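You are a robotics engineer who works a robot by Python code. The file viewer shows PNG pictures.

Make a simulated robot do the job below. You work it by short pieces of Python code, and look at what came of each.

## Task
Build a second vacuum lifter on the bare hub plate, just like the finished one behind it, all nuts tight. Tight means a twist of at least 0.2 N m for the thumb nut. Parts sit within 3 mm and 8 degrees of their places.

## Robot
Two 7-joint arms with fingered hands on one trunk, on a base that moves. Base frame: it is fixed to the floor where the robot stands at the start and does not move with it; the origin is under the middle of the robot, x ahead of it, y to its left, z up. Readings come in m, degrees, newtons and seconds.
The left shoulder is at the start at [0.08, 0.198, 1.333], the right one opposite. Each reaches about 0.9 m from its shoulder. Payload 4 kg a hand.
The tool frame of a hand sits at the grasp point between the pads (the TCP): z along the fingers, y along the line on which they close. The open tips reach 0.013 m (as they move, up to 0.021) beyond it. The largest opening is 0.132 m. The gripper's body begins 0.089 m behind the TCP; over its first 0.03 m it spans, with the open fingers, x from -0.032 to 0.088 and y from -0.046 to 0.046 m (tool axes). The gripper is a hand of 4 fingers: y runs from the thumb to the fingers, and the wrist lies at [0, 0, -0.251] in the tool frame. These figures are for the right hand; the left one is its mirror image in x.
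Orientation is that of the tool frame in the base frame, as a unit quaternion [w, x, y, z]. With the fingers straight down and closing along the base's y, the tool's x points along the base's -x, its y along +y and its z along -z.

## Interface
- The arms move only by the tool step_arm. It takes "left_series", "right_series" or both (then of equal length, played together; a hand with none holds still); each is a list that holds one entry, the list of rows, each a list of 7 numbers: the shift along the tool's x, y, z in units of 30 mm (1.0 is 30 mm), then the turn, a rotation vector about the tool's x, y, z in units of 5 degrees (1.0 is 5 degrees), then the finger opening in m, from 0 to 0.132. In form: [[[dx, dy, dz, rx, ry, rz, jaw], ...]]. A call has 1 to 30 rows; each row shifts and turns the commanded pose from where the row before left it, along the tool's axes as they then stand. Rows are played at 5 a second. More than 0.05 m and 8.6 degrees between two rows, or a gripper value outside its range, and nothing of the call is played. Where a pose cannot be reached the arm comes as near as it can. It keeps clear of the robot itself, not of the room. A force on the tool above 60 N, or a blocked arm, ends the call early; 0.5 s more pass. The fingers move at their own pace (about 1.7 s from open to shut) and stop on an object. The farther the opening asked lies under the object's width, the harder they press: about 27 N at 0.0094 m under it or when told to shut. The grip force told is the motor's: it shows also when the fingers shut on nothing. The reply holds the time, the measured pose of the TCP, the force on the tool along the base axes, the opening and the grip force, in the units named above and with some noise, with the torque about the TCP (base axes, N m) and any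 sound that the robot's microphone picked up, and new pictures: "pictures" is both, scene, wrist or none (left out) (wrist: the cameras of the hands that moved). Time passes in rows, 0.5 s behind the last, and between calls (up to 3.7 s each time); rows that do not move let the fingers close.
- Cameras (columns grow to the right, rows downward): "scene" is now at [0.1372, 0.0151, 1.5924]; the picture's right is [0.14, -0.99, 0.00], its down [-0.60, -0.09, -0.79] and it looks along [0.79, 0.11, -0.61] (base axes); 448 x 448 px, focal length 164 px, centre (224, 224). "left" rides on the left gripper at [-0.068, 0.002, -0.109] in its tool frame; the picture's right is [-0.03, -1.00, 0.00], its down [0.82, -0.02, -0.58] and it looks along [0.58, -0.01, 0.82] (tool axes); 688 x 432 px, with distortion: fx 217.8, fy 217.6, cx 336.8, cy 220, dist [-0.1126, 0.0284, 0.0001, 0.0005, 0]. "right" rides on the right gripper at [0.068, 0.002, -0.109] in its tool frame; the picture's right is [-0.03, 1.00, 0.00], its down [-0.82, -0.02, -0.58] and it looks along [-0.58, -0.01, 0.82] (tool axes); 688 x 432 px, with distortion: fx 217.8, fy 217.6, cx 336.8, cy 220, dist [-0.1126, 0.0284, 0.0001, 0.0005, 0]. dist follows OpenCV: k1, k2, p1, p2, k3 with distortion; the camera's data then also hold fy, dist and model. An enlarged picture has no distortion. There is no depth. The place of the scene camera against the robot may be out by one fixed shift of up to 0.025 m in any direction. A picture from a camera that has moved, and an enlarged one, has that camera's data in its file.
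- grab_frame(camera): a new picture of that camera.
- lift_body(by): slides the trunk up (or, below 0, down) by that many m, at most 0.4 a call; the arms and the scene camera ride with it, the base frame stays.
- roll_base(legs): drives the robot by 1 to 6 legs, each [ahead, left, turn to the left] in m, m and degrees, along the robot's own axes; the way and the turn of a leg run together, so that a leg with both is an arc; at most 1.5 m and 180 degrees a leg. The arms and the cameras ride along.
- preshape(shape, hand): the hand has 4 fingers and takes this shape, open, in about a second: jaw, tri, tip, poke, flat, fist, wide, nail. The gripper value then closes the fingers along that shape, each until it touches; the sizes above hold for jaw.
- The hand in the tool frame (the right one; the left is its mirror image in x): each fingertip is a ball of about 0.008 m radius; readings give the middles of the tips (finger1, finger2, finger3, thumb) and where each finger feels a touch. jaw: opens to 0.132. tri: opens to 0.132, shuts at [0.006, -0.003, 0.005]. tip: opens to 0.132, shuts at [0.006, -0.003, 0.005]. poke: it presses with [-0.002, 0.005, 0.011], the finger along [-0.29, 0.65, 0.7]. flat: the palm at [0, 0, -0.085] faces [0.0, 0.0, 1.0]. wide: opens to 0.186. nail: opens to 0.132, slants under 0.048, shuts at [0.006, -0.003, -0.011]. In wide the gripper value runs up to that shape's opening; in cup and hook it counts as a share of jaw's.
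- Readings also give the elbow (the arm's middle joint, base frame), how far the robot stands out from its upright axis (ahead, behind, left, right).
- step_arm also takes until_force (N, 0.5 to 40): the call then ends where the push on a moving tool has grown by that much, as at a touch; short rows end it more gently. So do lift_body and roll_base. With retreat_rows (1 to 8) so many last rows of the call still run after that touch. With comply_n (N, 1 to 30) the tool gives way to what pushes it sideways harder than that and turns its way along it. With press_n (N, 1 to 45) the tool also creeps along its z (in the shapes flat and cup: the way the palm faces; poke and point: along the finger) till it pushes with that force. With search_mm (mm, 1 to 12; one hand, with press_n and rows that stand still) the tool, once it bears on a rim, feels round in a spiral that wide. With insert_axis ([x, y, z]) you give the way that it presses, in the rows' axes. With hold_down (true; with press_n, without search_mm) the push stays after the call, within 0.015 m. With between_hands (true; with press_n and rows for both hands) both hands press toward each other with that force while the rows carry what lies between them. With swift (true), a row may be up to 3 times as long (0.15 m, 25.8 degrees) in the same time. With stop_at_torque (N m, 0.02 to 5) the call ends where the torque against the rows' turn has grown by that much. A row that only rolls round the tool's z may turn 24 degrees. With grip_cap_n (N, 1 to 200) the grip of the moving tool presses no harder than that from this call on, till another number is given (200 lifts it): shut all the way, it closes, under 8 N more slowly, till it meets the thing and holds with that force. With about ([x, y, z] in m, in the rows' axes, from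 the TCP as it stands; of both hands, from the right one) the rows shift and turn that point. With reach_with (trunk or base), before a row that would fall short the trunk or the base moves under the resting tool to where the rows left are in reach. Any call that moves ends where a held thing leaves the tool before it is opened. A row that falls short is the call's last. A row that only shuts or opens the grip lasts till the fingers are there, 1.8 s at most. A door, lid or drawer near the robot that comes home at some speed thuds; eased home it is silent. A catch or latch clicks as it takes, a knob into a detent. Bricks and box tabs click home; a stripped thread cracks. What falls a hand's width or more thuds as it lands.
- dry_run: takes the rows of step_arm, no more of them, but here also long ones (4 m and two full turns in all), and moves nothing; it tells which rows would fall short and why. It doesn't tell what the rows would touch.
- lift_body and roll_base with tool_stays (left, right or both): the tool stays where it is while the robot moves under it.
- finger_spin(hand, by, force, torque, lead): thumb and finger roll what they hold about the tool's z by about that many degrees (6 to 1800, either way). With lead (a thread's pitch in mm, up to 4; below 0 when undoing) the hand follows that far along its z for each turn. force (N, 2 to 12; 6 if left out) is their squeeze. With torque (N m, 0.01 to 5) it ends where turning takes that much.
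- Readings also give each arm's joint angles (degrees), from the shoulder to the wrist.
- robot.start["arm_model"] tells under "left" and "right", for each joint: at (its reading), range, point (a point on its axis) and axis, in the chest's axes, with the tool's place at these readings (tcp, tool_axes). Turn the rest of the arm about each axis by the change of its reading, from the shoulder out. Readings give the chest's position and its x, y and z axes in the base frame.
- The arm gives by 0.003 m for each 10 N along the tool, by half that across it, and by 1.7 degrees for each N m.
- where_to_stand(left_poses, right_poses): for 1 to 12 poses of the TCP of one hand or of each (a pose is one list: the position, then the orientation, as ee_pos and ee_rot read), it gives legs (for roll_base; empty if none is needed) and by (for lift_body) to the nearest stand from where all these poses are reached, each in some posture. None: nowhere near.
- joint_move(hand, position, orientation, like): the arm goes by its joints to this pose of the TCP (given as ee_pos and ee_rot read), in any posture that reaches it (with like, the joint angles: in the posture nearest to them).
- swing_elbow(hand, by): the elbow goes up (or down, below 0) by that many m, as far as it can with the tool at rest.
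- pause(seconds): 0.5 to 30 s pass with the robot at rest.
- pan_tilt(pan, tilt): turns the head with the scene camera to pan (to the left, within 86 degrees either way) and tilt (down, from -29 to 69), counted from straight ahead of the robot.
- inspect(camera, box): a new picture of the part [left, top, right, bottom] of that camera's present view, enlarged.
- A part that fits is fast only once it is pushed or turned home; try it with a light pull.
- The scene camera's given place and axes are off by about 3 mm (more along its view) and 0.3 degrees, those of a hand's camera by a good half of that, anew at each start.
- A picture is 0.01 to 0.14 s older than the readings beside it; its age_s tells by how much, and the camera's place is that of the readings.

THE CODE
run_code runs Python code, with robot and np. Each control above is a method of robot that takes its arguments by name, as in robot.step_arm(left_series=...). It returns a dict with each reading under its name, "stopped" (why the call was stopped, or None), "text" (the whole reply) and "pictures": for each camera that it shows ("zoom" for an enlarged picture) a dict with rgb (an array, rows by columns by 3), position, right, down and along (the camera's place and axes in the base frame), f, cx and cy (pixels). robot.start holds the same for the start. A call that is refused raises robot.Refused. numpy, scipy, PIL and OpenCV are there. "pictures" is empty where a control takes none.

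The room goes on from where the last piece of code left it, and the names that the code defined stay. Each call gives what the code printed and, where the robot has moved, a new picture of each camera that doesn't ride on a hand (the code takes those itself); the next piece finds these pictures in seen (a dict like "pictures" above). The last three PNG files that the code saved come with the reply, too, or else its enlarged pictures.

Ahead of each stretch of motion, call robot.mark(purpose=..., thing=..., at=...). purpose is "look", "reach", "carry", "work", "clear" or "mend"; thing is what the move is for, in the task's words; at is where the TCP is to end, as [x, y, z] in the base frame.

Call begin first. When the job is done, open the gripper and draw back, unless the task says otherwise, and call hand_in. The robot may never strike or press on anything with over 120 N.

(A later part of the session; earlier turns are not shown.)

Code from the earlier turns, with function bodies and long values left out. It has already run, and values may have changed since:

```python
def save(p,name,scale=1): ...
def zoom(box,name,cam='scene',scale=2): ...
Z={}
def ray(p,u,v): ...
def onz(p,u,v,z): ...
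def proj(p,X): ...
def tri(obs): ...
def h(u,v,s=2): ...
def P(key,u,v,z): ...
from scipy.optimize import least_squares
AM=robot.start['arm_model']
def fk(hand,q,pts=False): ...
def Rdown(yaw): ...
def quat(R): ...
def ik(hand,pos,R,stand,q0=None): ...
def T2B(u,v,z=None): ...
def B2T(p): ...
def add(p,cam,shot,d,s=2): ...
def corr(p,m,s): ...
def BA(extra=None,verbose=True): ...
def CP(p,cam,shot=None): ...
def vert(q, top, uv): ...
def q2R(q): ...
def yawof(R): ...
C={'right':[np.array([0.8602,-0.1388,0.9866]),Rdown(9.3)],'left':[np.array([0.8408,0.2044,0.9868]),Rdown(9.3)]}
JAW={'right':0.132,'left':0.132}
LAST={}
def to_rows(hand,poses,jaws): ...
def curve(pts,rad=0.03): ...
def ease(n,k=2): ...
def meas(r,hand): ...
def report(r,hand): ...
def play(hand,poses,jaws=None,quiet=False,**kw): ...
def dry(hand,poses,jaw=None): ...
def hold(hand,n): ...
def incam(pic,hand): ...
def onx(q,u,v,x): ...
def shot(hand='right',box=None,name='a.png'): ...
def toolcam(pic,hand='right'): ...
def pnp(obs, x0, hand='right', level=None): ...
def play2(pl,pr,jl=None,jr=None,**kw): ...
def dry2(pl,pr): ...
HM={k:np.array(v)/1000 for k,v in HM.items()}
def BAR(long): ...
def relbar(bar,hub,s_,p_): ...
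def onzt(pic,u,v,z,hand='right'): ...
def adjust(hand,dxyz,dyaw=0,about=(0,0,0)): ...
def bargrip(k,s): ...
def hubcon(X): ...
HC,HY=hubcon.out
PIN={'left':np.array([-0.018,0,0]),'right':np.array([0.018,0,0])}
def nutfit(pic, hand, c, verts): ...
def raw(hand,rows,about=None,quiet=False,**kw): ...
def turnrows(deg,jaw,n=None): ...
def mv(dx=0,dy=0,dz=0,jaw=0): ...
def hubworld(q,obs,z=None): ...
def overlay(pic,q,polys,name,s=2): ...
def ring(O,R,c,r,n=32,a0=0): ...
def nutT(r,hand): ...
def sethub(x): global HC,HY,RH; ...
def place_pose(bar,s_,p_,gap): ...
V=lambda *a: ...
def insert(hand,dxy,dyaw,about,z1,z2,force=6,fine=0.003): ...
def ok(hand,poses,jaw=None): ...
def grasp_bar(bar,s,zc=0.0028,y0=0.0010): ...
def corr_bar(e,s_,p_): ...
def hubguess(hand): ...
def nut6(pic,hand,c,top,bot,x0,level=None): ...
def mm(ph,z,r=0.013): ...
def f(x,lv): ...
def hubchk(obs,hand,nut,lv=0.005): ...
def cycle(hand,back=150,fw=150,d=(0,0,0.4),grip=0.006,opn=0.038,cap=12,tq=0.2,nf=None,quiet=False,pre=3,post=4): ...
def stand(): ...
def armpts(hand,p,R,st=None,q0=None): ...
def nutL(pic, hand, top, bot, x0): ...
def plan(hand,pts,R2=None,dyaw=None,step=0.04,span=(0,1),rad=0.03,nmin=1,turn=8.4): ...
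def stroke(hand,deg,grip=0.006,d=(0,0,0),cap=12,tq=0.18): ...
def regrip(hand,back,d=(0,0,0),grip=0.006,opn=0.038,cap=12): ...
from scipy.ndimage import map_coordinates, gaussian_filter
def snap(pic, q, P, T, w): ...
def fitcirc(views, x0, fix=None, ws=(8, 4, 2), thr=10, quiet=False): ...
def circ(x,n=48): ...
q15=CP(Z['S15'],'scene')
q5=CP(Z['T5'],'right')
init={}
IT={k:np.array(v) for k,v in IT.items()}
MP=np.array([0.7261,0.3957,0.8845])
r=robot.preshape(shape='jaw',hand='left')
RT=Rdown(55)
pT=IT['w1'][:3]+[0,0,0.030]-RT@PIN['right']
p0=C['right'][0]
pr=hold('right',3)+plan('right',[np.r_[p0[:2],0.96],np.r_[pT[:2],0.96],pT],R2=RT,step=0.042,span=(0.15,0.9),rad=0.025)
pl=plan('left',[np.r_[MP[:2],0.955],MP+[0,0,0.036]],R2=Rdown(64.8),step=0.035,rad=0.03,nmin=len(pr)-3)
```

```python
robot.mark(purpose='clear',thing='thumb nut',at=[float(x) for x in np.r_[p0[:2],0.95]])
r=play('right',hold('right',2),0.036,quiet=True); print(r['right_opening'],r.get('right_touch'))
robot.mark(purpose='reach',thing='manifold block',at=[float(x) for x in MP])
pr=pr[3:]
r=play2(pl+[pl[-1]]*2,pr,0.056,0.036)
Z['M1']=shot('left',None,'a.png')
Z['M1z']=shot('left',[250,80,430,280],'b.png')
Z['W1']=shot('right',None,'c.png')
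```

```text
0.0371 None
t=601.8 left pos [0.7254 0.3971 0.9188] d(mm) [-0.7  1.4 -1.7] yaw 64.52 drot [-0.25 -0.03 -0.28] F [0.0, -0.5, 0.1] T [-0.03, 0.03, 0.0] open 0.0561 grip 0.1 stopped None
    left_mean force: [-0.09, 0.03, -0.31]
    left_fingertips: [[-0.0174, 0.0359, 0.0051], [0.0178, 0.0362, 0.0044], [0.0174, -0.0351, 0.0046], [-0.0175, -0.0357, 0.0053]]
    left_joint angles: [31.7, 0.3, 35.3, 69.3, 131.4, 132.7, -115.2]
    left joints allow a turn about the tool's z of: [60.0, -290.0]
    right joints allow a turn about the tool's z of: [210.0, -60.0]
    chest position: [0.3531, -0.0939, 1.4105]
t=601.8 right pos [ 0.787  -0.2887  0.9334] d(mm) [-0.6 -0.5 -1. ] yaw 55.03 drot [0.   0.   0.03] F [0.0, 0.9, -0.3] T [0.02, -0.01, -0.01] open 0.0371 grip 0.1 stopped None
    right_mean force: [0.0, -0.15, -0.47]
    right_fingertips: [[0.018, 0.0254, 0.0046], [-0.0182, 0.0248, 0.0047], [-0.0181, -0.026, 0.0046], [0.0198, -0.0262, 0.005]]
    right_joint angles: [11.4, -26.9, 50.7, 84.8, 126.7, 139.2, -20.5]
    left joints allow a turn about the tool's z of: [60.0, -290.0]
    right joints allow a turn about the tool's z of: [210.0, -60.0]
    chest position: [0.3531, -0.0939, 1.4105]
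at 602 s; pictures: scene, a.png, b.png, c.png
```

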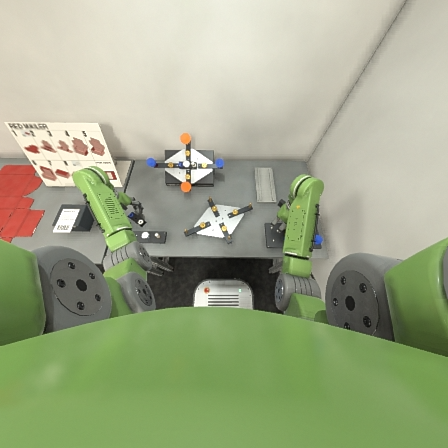

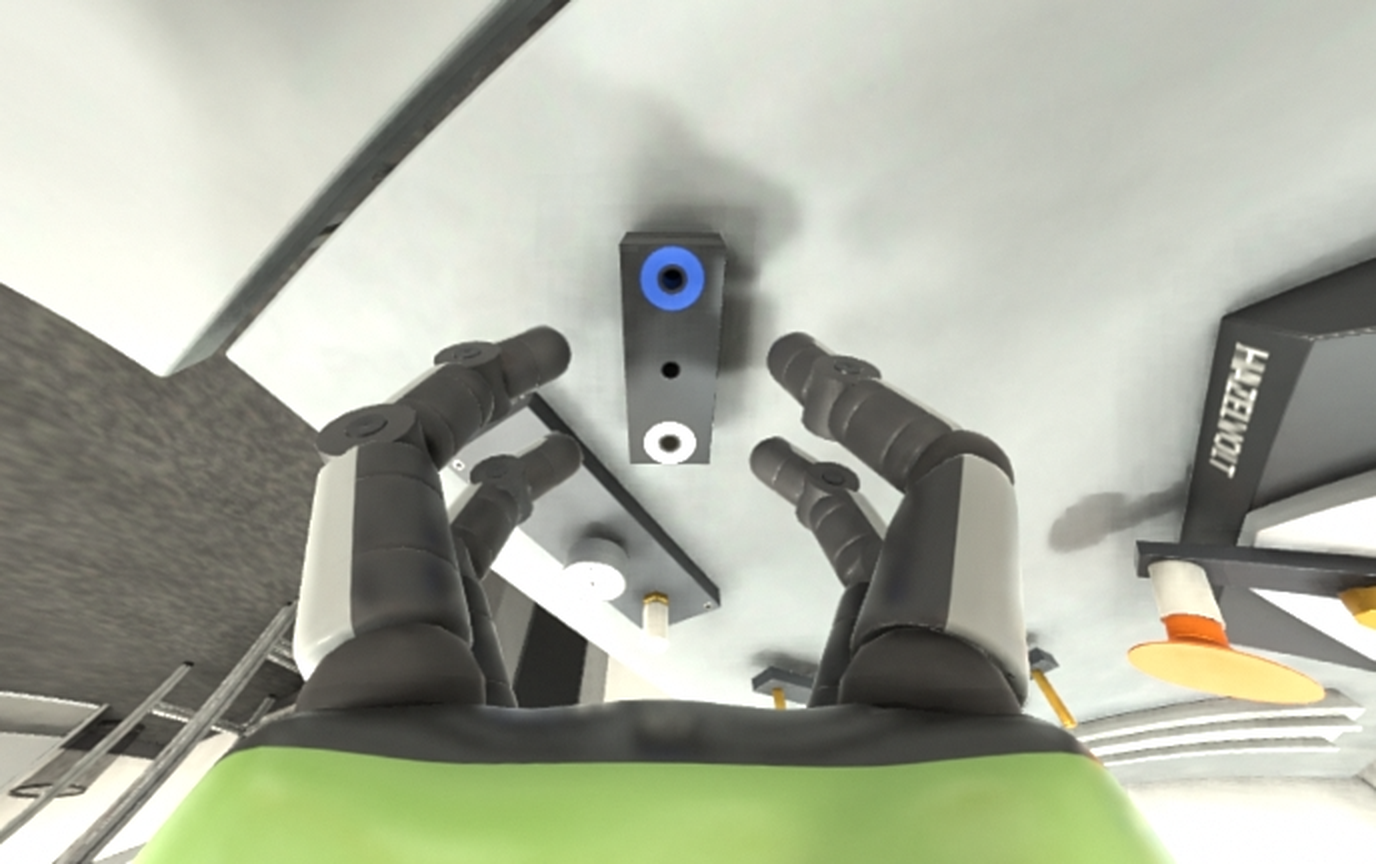

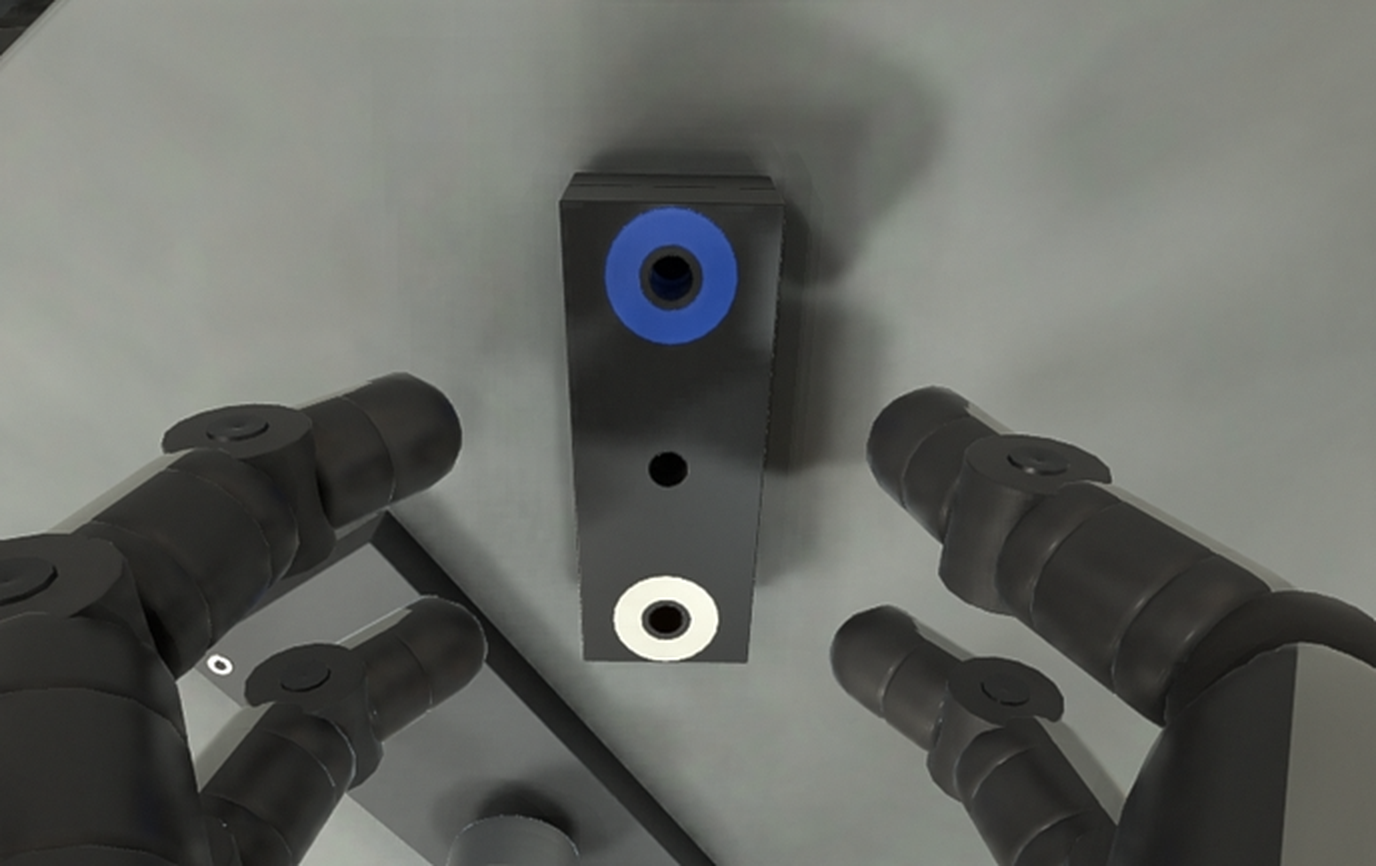

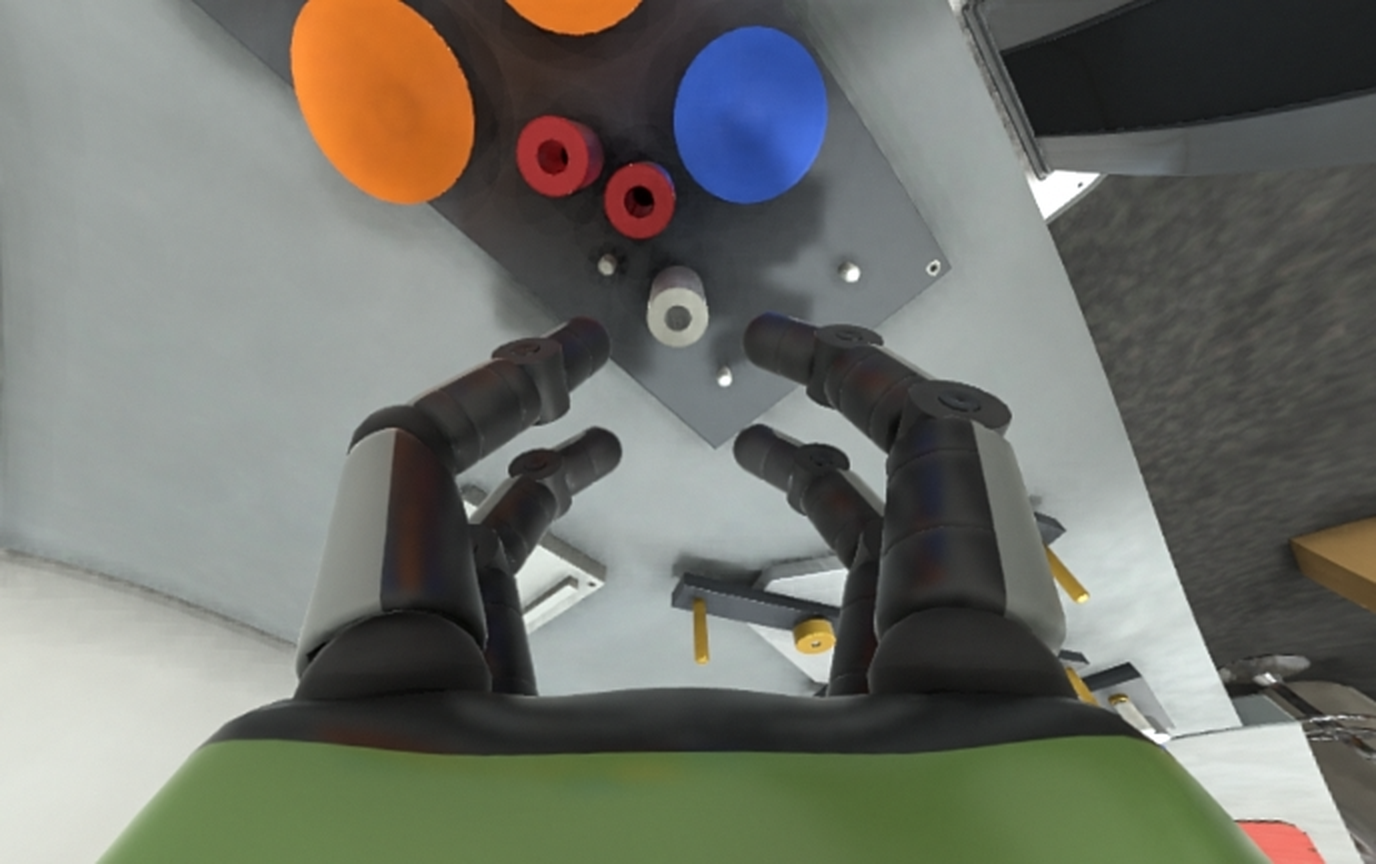

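```python
A_=Z['M1z']
pk={'nl':(559,200),'nr':(784,205),'fr':(747,663),'fl':(584,660),'blue':(671,277),'mid':(668,469),'white':(666,619)}
for z in (0.0335,0.0345,0.0355):
    print(z,{k:(onzt(A_,*v,z,'left')[:2]*1000).round(2).tolist() for k,v in pk.items()})
ql=toolcam(A_,'left')
for k,b in (('nl',(575,173)),('nr',(771,176))):
    t=onzt(A_,*pk[k],0.0345,'left'); print((vert(ql,t,h(*b))*1000).round(1))
X=onzt(A_,*pk['blue'],0.0345,'left')
fitcirc([(A_,ql,None)],np.r_[X,0.0043],fix={2:1e-5},ws=(2,2)); fitcirc([(A_,ql,None)],np.r_[X,0.0105],fix={2:1e-5},ws=(4,2))
X=onzt(A_,*pk['mid'],0.0345,'left'); fitcirc([(A_,ql,None)],np.r_[X,0.0035],fix={2:1e-5},ws=(3,2))
X=onzt(A_,*pk['white'],0.0345,'left'); fitcirc([(A_,ql,None)],np.r_[X,0.0105],fix={2:1e-5},ws=(4,2))
Z['M1f']=shot('left',[270,255,350,335],'a.png')
Z['M1m']=shot('left',[555,260,675,365],'b.png')
Z['S17']=zoom([122,205,177,260],'c.png')
```

```text
0.0335 {'nl': [-42.15, 16.9], 'nr': [-42.39, -16.33], 'fr': [43.92, -17.25], 'fl': [44.16, 15.93], 'blue': [-31.63, 0.11], 'mid': [0.98, -0.17], 'white': [33.4, -0.52]}
0.0345 {'nl': [-41.96, 17.02], 'nr': [-42.21, -16.44], 'fr': [44.71, -17.37], 'fl': [44.95, 16.04], 'blue': [-31.37, 0.11], 'mid': [1.47, -0.17], 'white': [34.12, -0.52]}
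0.0355 {'nl': [-41.77, 17.14], 'nr': [-42.02, -16.56], 'fr': [45.5, -17.49], 'fl': [45.75, 16.15], 'blue': [-31.11, 0.11], 'mid': [1.96, -0.17], 'white': [34.83, -0.52]}
[-41.9  16.9  58. ]
[-42.3 -16.5  58.6]
[-31.26   0.16  34.5    4.86] median px 0.04 n 110
[-31.21   0.16  34.5   10.3 ] median px 0.03 n 110
[ 1.53 -0.1  34.5   3.35] median px 0.04 n 110
[34.28 -0.44 34.5  10.33] median px 0.01 n 110
at 602 s; pictures: a.png, b.png, c.png
```

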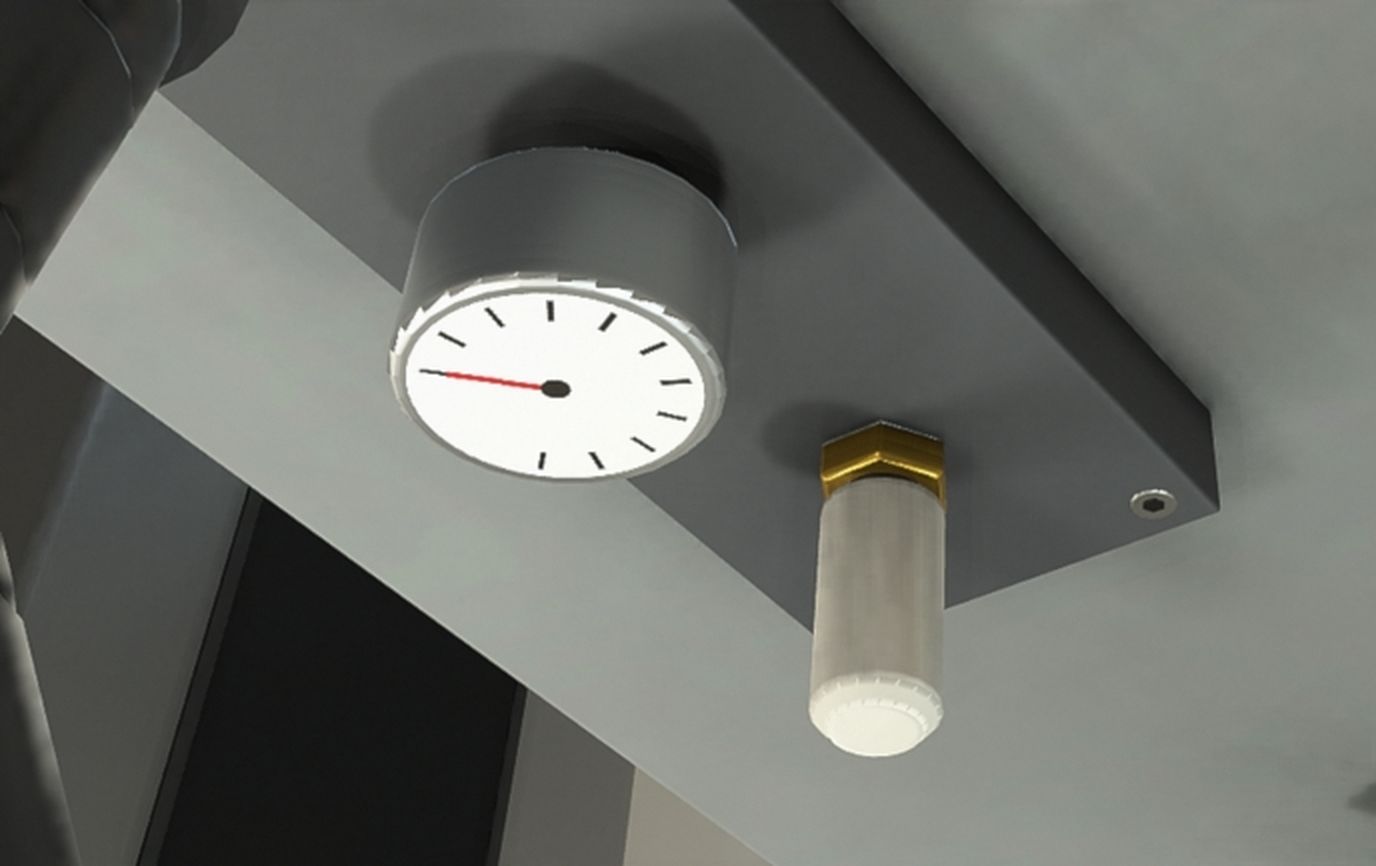

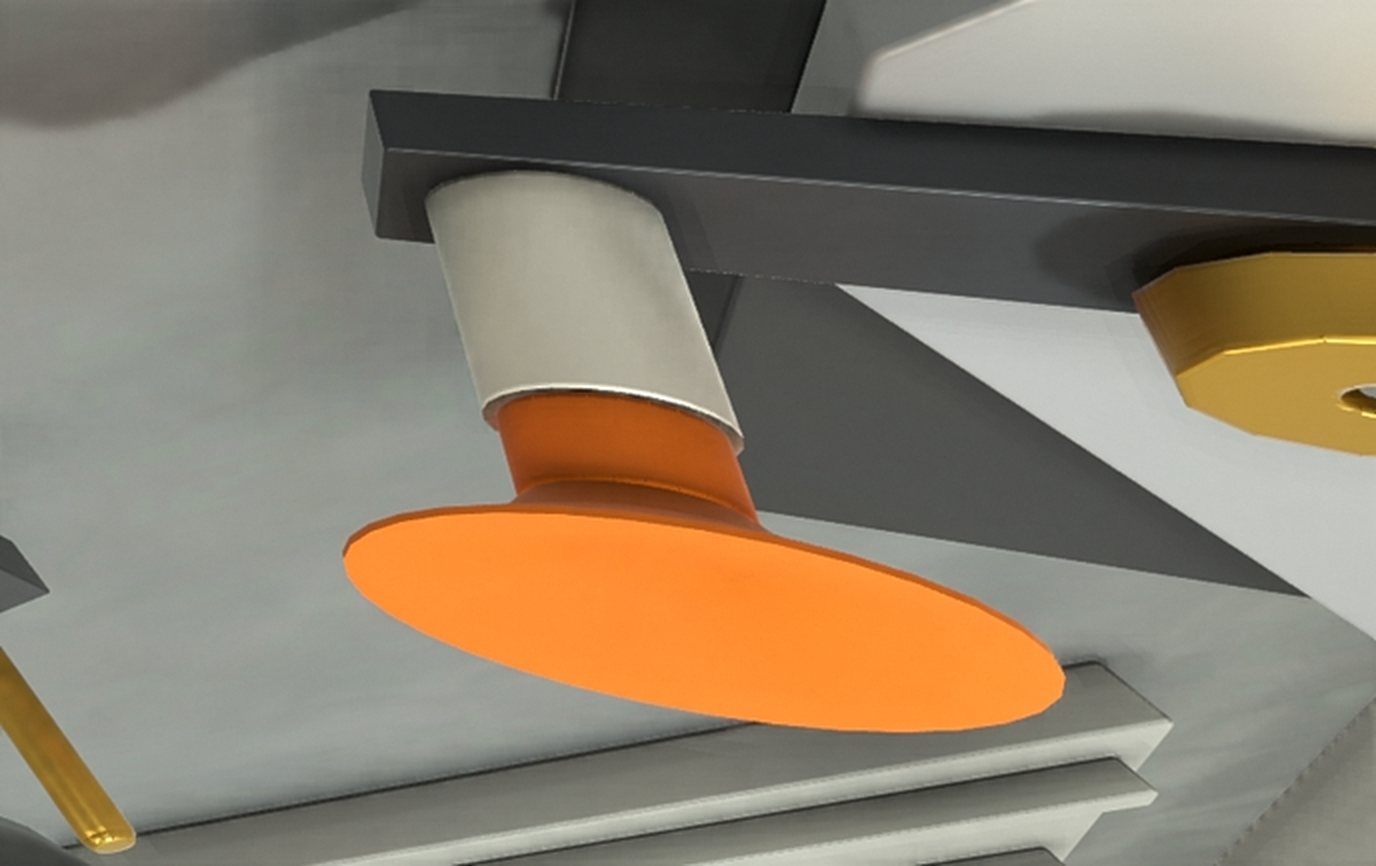

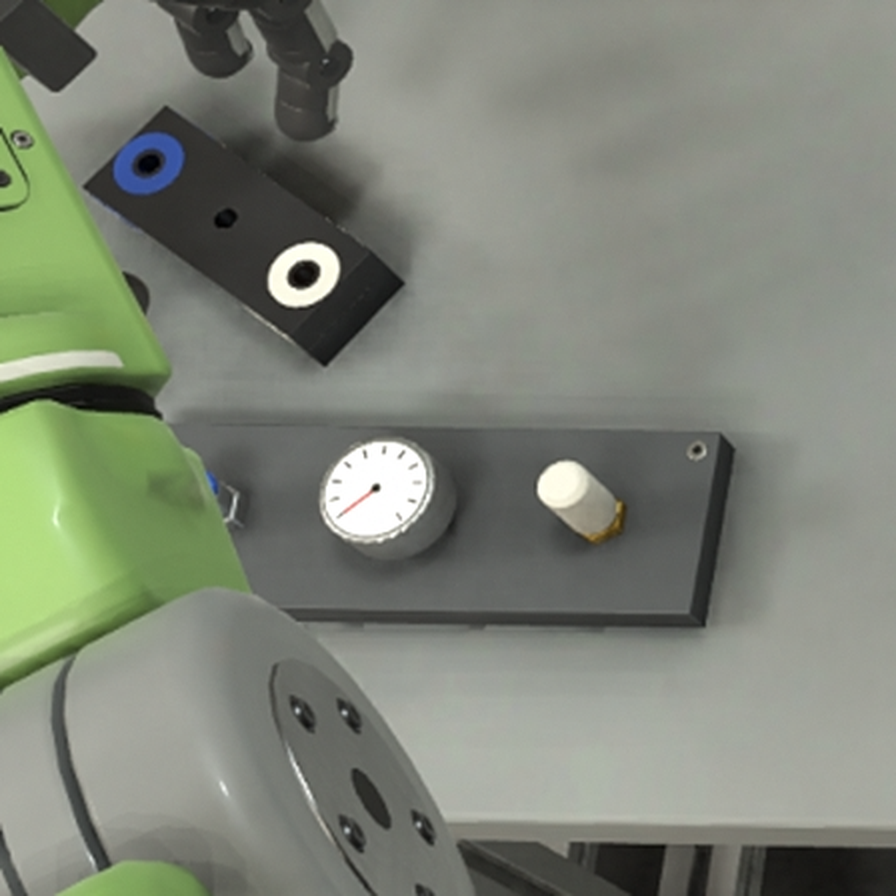

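```python
hand='left'; p0,R0=C[hand]
d=R0@V(1.5,-0.3,33.8)
ps=[adjust(hand,np.r_[d[:2]*min(1,t*1.5),d[2]*t],0.5*min(1,t*1.5)) for t in ease(4)]
if ok(hand,ps):
    r=play(hand,ps+[ps[-1]],0.048,until_force=5)
    Z['M2']=shot('left',[250,110,430,310],'b.png')
    if not r['stopped']:
        r=play(hand,hold(hand,3),0.02,grip_cap_n=18)
Z['M3']=shot('left',[250,110,430,310],'a.png')
```

```text
t=604.1 left pos [0.727  0.3959 0.886 ] d(mm) [ 1.3  1.7 -0.7] yaw 65.09 drot [-0.22  0.13 -0.21] F [-0.5, 0.6, -0.6] T [0.0, 0.01, 0.01] open 0.0481 grip 0.0 stopped None
    left_fingertips: [[-0.0182, 0.0317, 0.0055], [0.0171, 0.032, 0.0053], [0.0181, -0.0316, 0.0047], [-0.0181, -0.0323, 0.0051]]
    left_joint angles: [31.5, 2.2, 29.9, 68.1, 136.4, 124.7, -109.4]
    left joints allow a turn about the tool's z of: [70.0, -280.0]
    chest position: [0.3531, -0.0938, 1.4105]
t=605.5 left pos [0.727  0.3959 0.8856] d(mm) [ 1.3  1.7 -1.1] yaw 65.09 drot [-0.22  0.13 -0.21] F [0.6, -0.7, -0.1] T [0.0, 0.01, 0.0] open 0.0291 grip 18.6 stopped None
    left_mean force: [-0.04, -0.07, 0.46]
    left_fingertips: [[-0.018, 0.0221, 0.0053], [0.018, 0.0219, 0.0044], [0.017, -0.0224, 0.0053], [-0.0186, -0.0211, 0.0054]]
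    left_touch: [[-0.0184, 0.0172, 0.005], [0.0179, 0.0177, 0.0049], [0.0181, -0.0171, 0.0052], [-0.0183, -0.0168, 0.0052]]
    left_joint angles: [31.5, 2.1, 29.8, 68.1, 136.5, 124.7, -109.4]
    left joints allow a turn about the tool's z of: [70.0, -280.0]
    chest position: [0.3532, -0.0937, 1.4105]
at 605 s; pictures: scene, b.png, a.png
```

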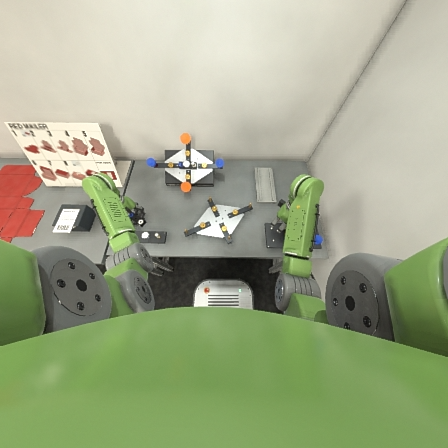

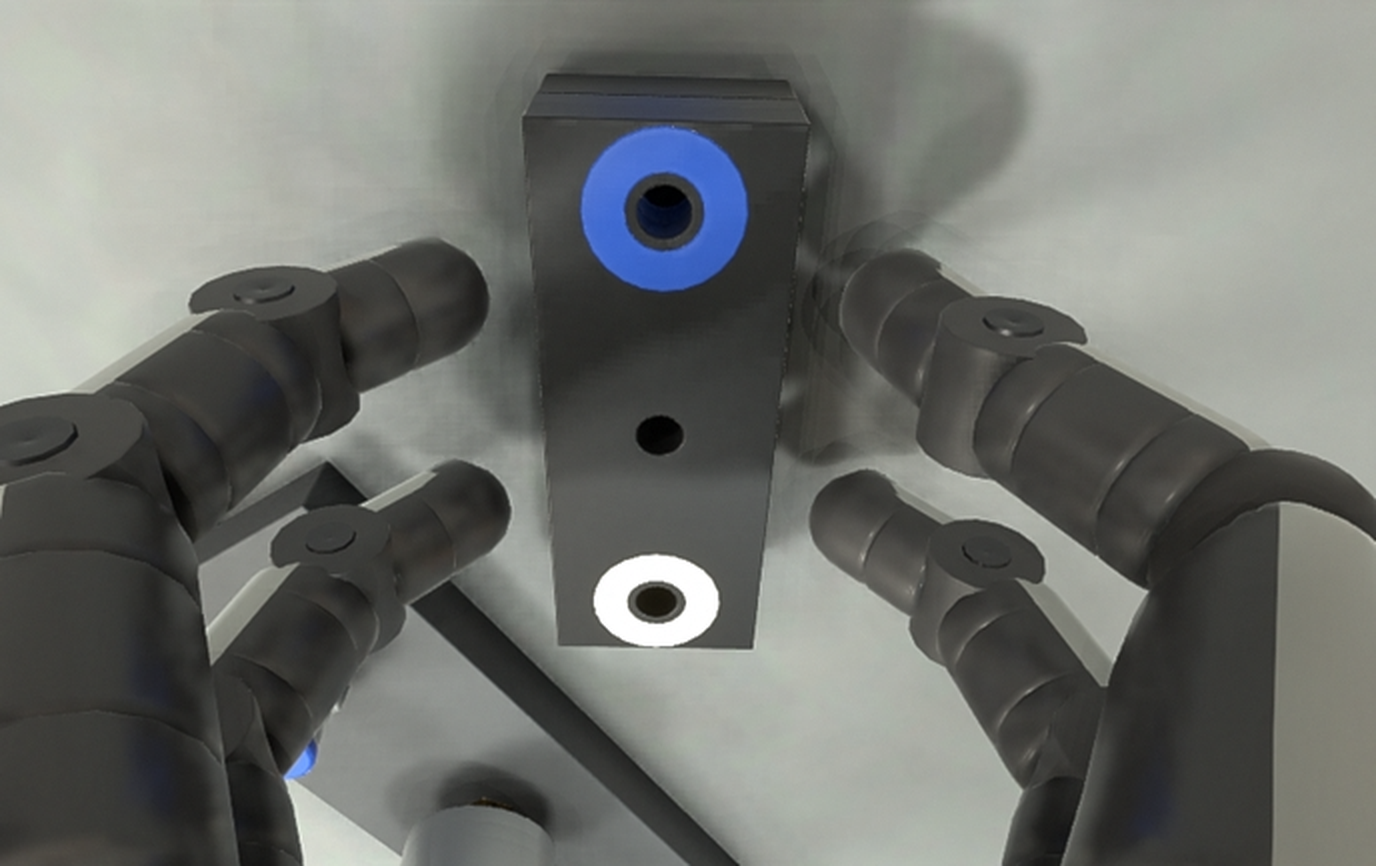

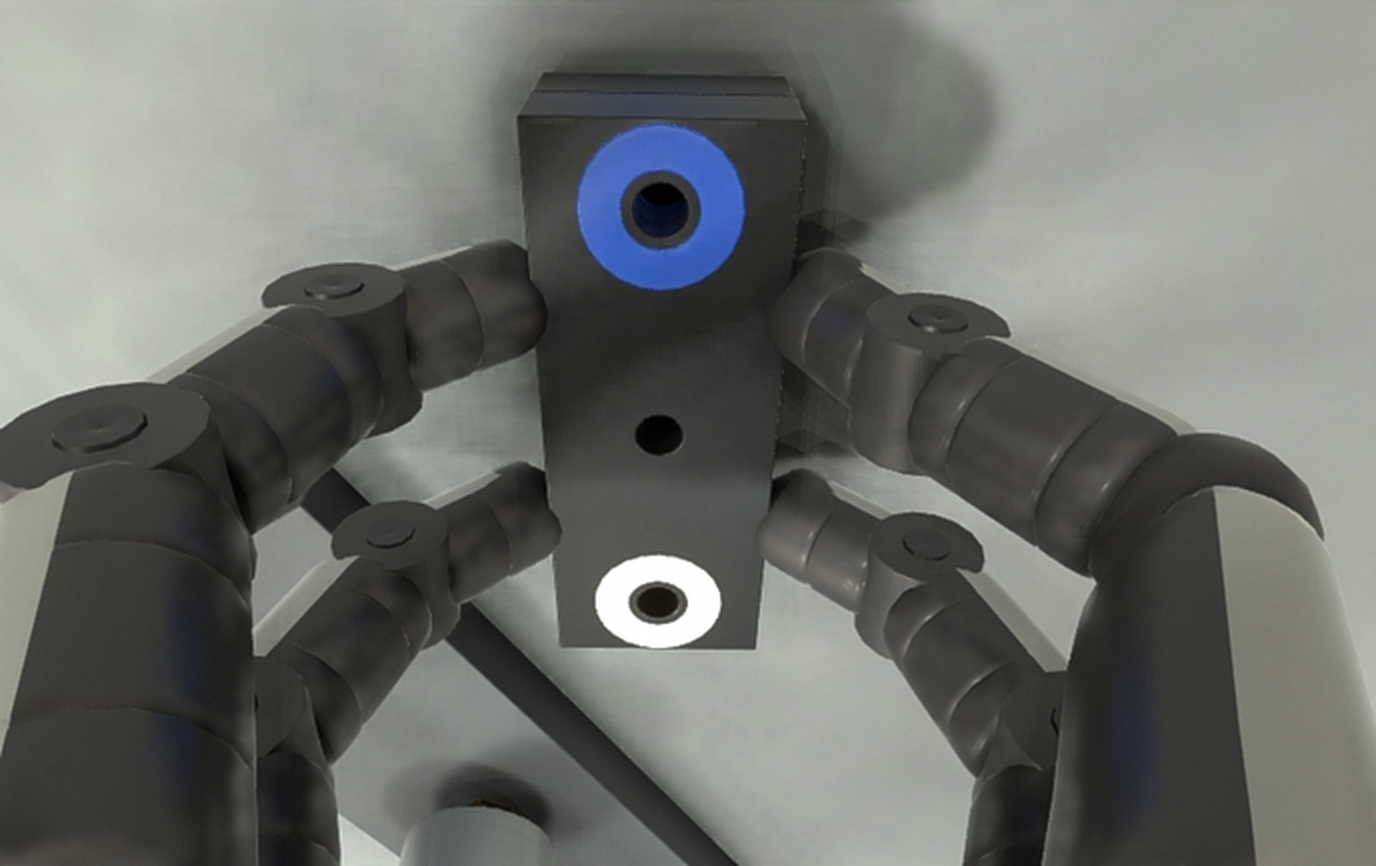

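```python
A_=Z['M2']; pk2={'nl':(523,115),'nr':(809,125),'fr':(752,649),'fl':(559,644),'blue':(664,210),'mid':(659,435),'white':(656,601)}
for z in (0.001,0.002,0.003):
    P={k:onzt(A_,*v,z,'left') for k,v in pk2.items()}
    print(z,'W',np.linalg.norm(P['nl']-P['nr']).round(5),np.linalg.norm(P['fl']-P['fr']).round(5),'L',np.linalg.norm(P['nl']-P['fl']).round(5),'ports',np.linalg.norm(P['blue']-P['white']).round(5),P['mid'],vert(toolcam(A_,'left'),P['nl'],h(547,73)))
RT=Rdown(HY+90); pT=HC+[0,0,0.020+0.0255]; p0=C['left'][0]
ps=plan('left',[np.r_[p0[:2],0.965],np.r_[pT[:2],0.965],pT],R2=RT,step=0.042,span=(0.15,0.85),rad=0.035)
if ok('left',ps):
    robot.mark(purpose='carry',thing='manifold block',at=[float(x) for x in pT-[0,0,0.02]])
    r=play('left',ps+[ps[-1]]*2,0.02)
Z['M4']=shot('left',None,'a.png')
Z['M4z']=shot('left',[250,110,430,310],'b.png')
Z['M4a']=shot('left',[220,0,460,150],'c.png')
```

```text
0.001 W 0.03341 0.03326 L 0.08674 ports 0.06547 [0.0013 0.0007 0.001 ] [-0.0423  0.0173  0.0243]
0.002 W 0.03371 0.03356 L 0.08752 ports 0.06607 [0.002  0.0008 0.002 ] [-0.0421  0.0175  0.0255]
0.003 W 0.03401 0.03386 L 0.08831 ports 0.06666 [0.0026 0.0008 0.003 ] [-0.0418  0.0177  0.0267]
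t=609.5 left pos [ 0.7853 -0.0082  0.9204] d(mm) [ 0.  -0.4 -0.6] yaw 123.18 drot [ 0.05  0.1  -0.17] F [-0.2, 0.3, -0.5] T [-0.04, -0.01, -0.03] open 0.0293 grip 18.0 stopped None
    left_mean force: [-0.03, -0.15, -1.54]
    left_fingertips: [[-0.018, 0.0221, 0.0053], [0.018, 0.0219, 0.0044], [0.017, -0.0224, 0.0053], [-0.0186, -0.0211, 0.0054]]
    left_touch: [[-0.0177, 0.0167, 0.0061], [0.0177, 0.0166, 0.0047], [0.0184, -0.0171, 0.0047], [-0.0181, -0.0172, 0.0053]]
    left_joint angles: [-26.7, 5.6, 14.2, 91.2, 122.7, 144.3, -6.7]
    left joints allow a turn about the tool's z of: [180.0, -180.0]
    chest position: [0.3524, -0.0949, 1.4107]
at 609 s; pictures: scene, a.png, b.png, c.png
```

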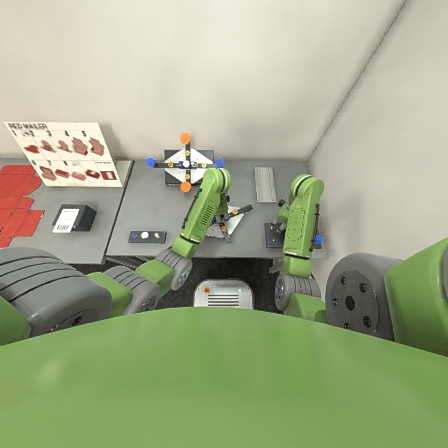

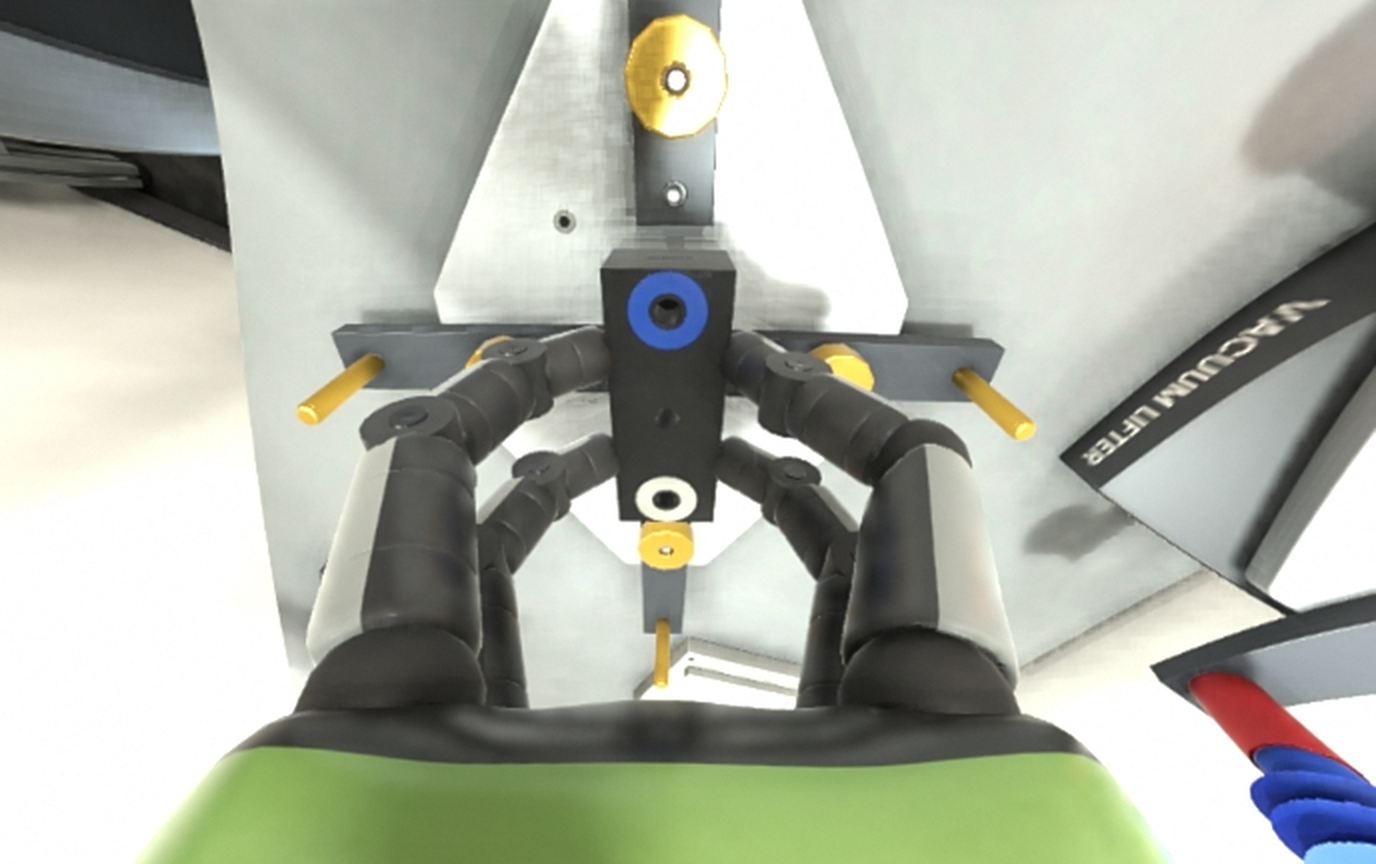

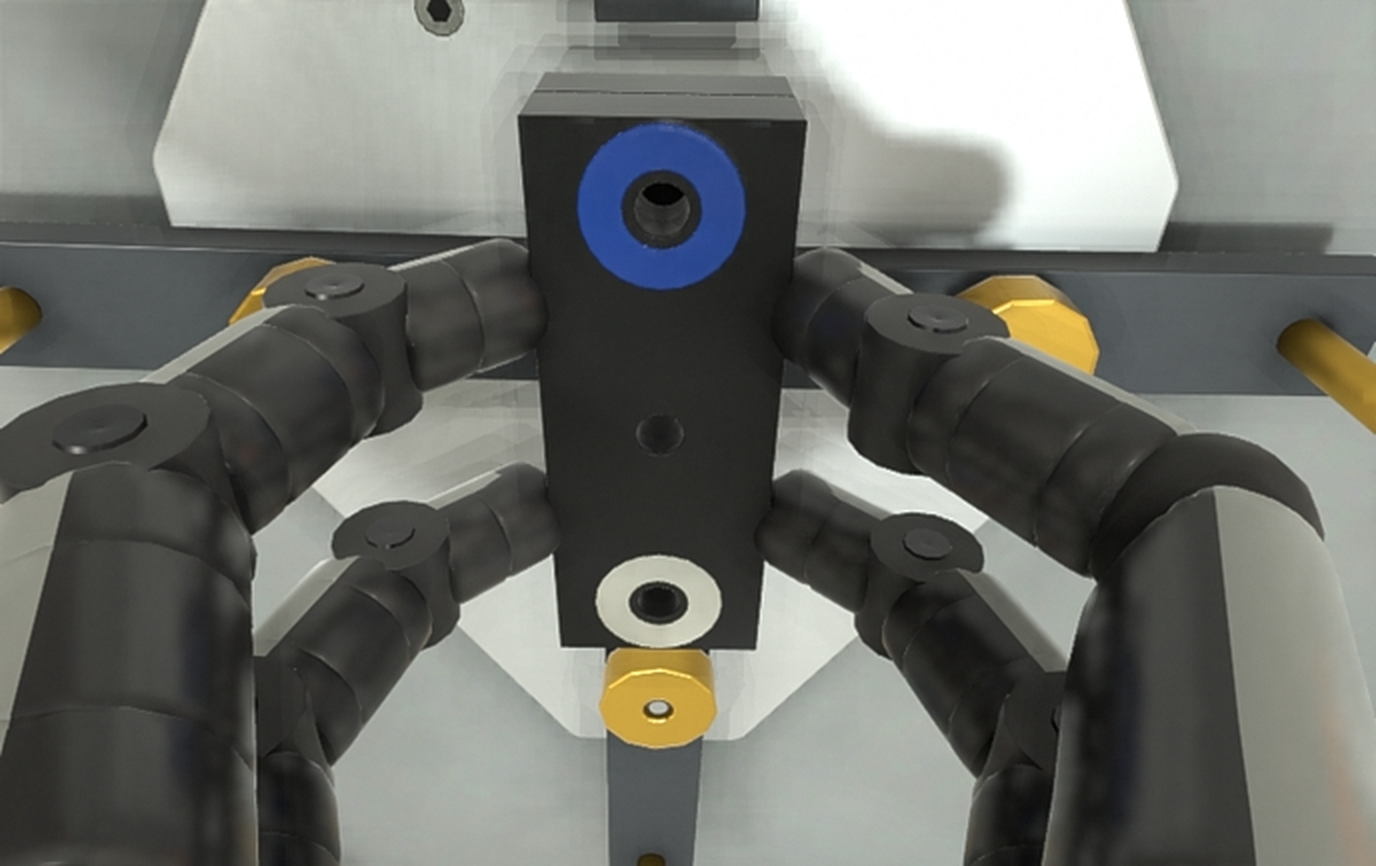

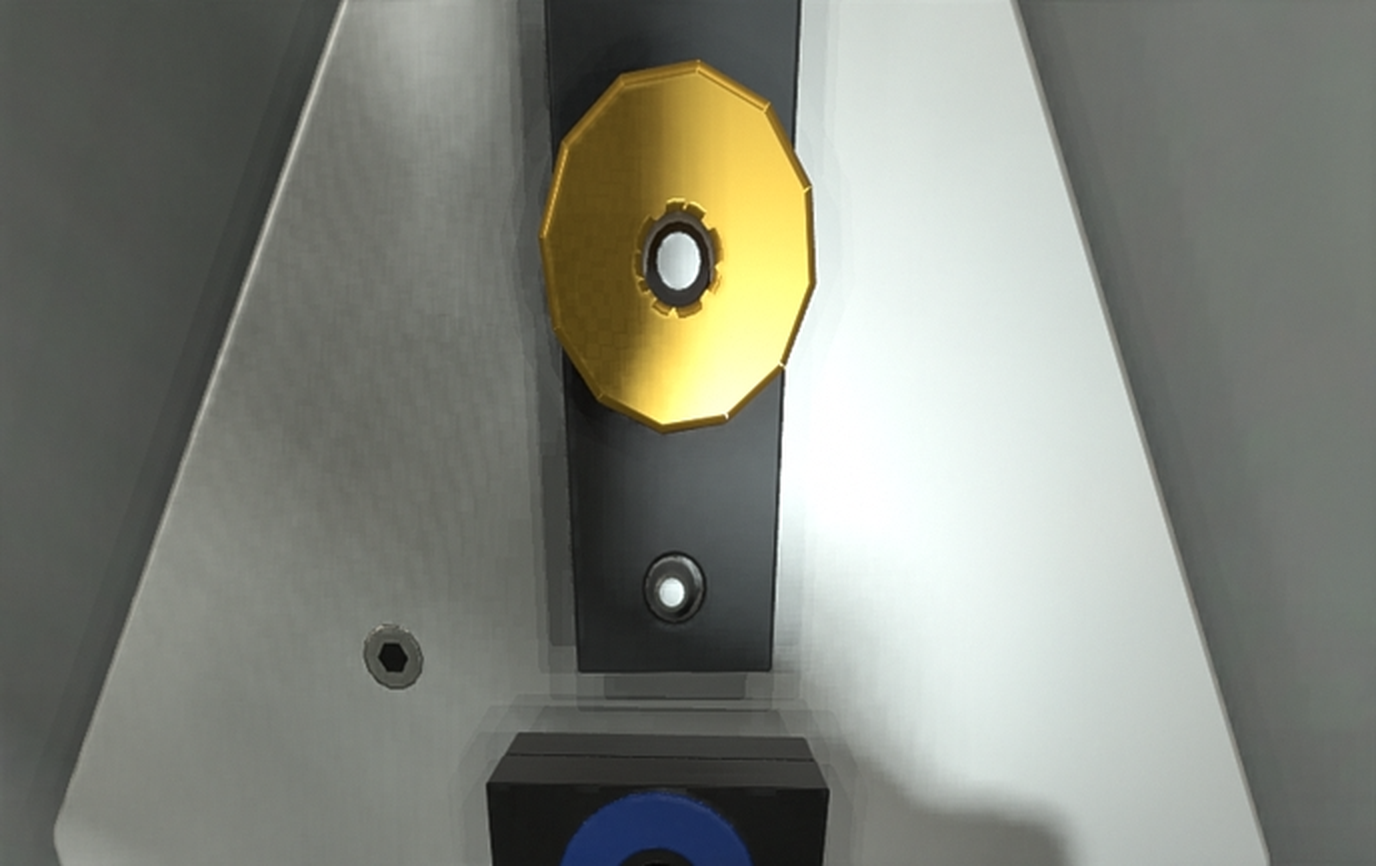

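```python
A_=Z['M4a']; B_=Z['M4z']
O,Rh=hubchk([(A_,HM['sL'],678,260),(A_,HM['pL'],672,592),(A_,HM['scrF'],393,657),(B_,HM['sR'],657,708),(B_,HM['scrF'],439,11)],'left',(0,0),0.003)
MM={'nl':V(-17,44,0),'nr':V(17,44,0),'fr':V(17,-44,0),'fl':V(-17,-44,0),'blue':V(0,33.3,0),'mid':V(0,0,0),'white':V(0,-33.3,0),'bl':V(-17,44,-24),'br':V(17,44,-24)}
pk4={'nl':(518,114),'nr':(807,120),'fr':(756,649),'fl':(561,646),'blue':(661,208),'mid':(659,434),'white':(658,602),'bl':(544,72),'br':(787,76)}
g=hubguess('left'); Om,Rm=pnp([(B_,MM[k],*v) for k,v in pk4.items()],[0.002,0,0.003,g[3]],'left',0.01)
Ob=Om+Rm@V(0,0,-24)
ang=lambda R:np.degrees(np.arctan2(R[1,1],R[0,1]))
print('hub',O*1000,ang(Rh),'block bottom',Ob*1000,ang(Rm)); print('corr',(O-Ob)*1000,(ang(Rh)-ang(Rm)+180)%360-180)
overlay(B_,toolcam(B_,'left'),[([O+Rh@HM[k]],(255,0,0)) for k in ('kFL','kBL','kRB','kRF','sB','sF')]+[([O+Rh@V(*c) for c in [(-125,-12,10),(125,-12,10),(125,12,10),(-125,12,10)]],(255,0,0)),([Om+Rm@MM[k] for k in ('nl','nr','fr','fl')],(0,255,0))],'a.png')
```

```text
pnp [ 1.15  0.12 45.16] yaw,tilt [-89.88   0.03   0.03] rms 0.33
stud at bar top [ 1.15  0.13 35.16] hub world [ 0.7857 -0.0092  0.8752] 33.3
pnp [1.7  0.64 1.95] yaw,tilt [-89.37   0.13  -0.  ] rms 0.22
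hub [ 1.1544  0.1241 45.1601] 179.88275529166313 block bottom [ 1.6991  0.5868 25.9528] 179.37033401815208
corr [-0.5448 -0.4627 19.2073] 0.5124212735110518
at 609 s; pictures: a.png
```

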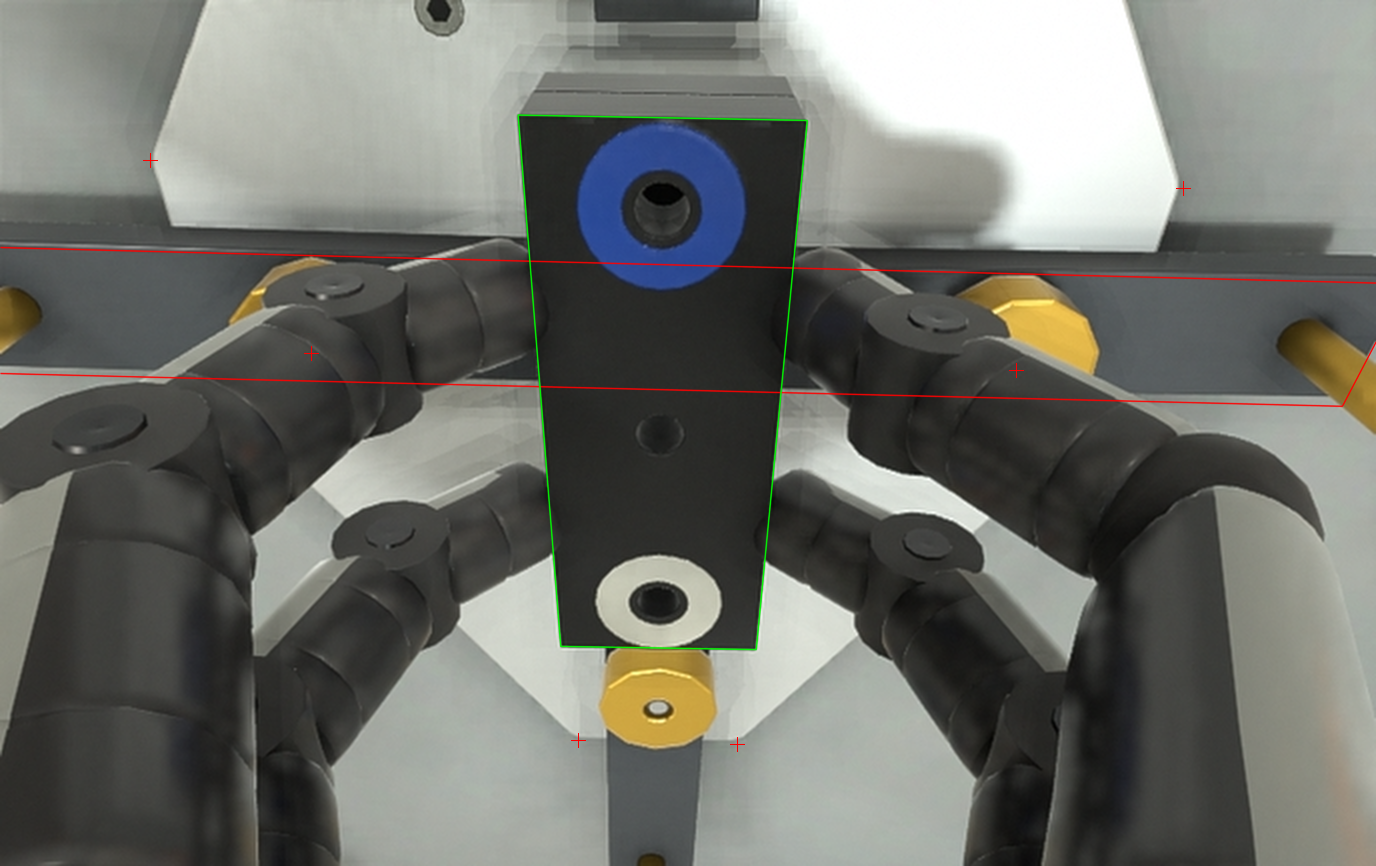

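```python
p,R=meas(LAST['r'],'left')
r=insert('left',R@V(-0.7,-0.5,0),-0.5,(0,0,0),0.007,0.022,force=7,fine=0.0025)
Z['M5']=shot('left',[250,110,430,310],'b.png')
Z['M5a']=shot('left',[220,0,460,150],'a.png')
```

```text
t=611.5 left pos [ 0.7843 -0.0082  0.9012] d(mm) [-1.  -1.3  2.2] yaw 122.61 drot [ 0.15 -0.21 -0.24] F [0.6, -0.9, -0.7] T [-0.07, 0.01, 0.0] open 0.0293 grip 18.0 stopped None
    left_fingertips: [[-0.018, 0.0221, 0.0053], [0.018, 0.0219, 0.0044], [0.017, -0.0224, 0.0053], [-0.0186, -0.0211, 0.0054]]
    left_touch: [[-0.0182, 0.0175, 0.0055], [0.0181, 0.0172, 0.0051], [0.0188, -0.0166, 0.0053], [-0.0184, -0.0169, 0.0049]]
    left_joint angles: [-26.7, 6.0, 11.0, 90.9, 127.8, 137.4, -2.1]
    left joints allow a turn about the tool's z of: [170.0, -170.0]
    chest position: [0.3526, -0.0953, 1.4107]
at 611 s; pictures: scene, b.png, a.png
```

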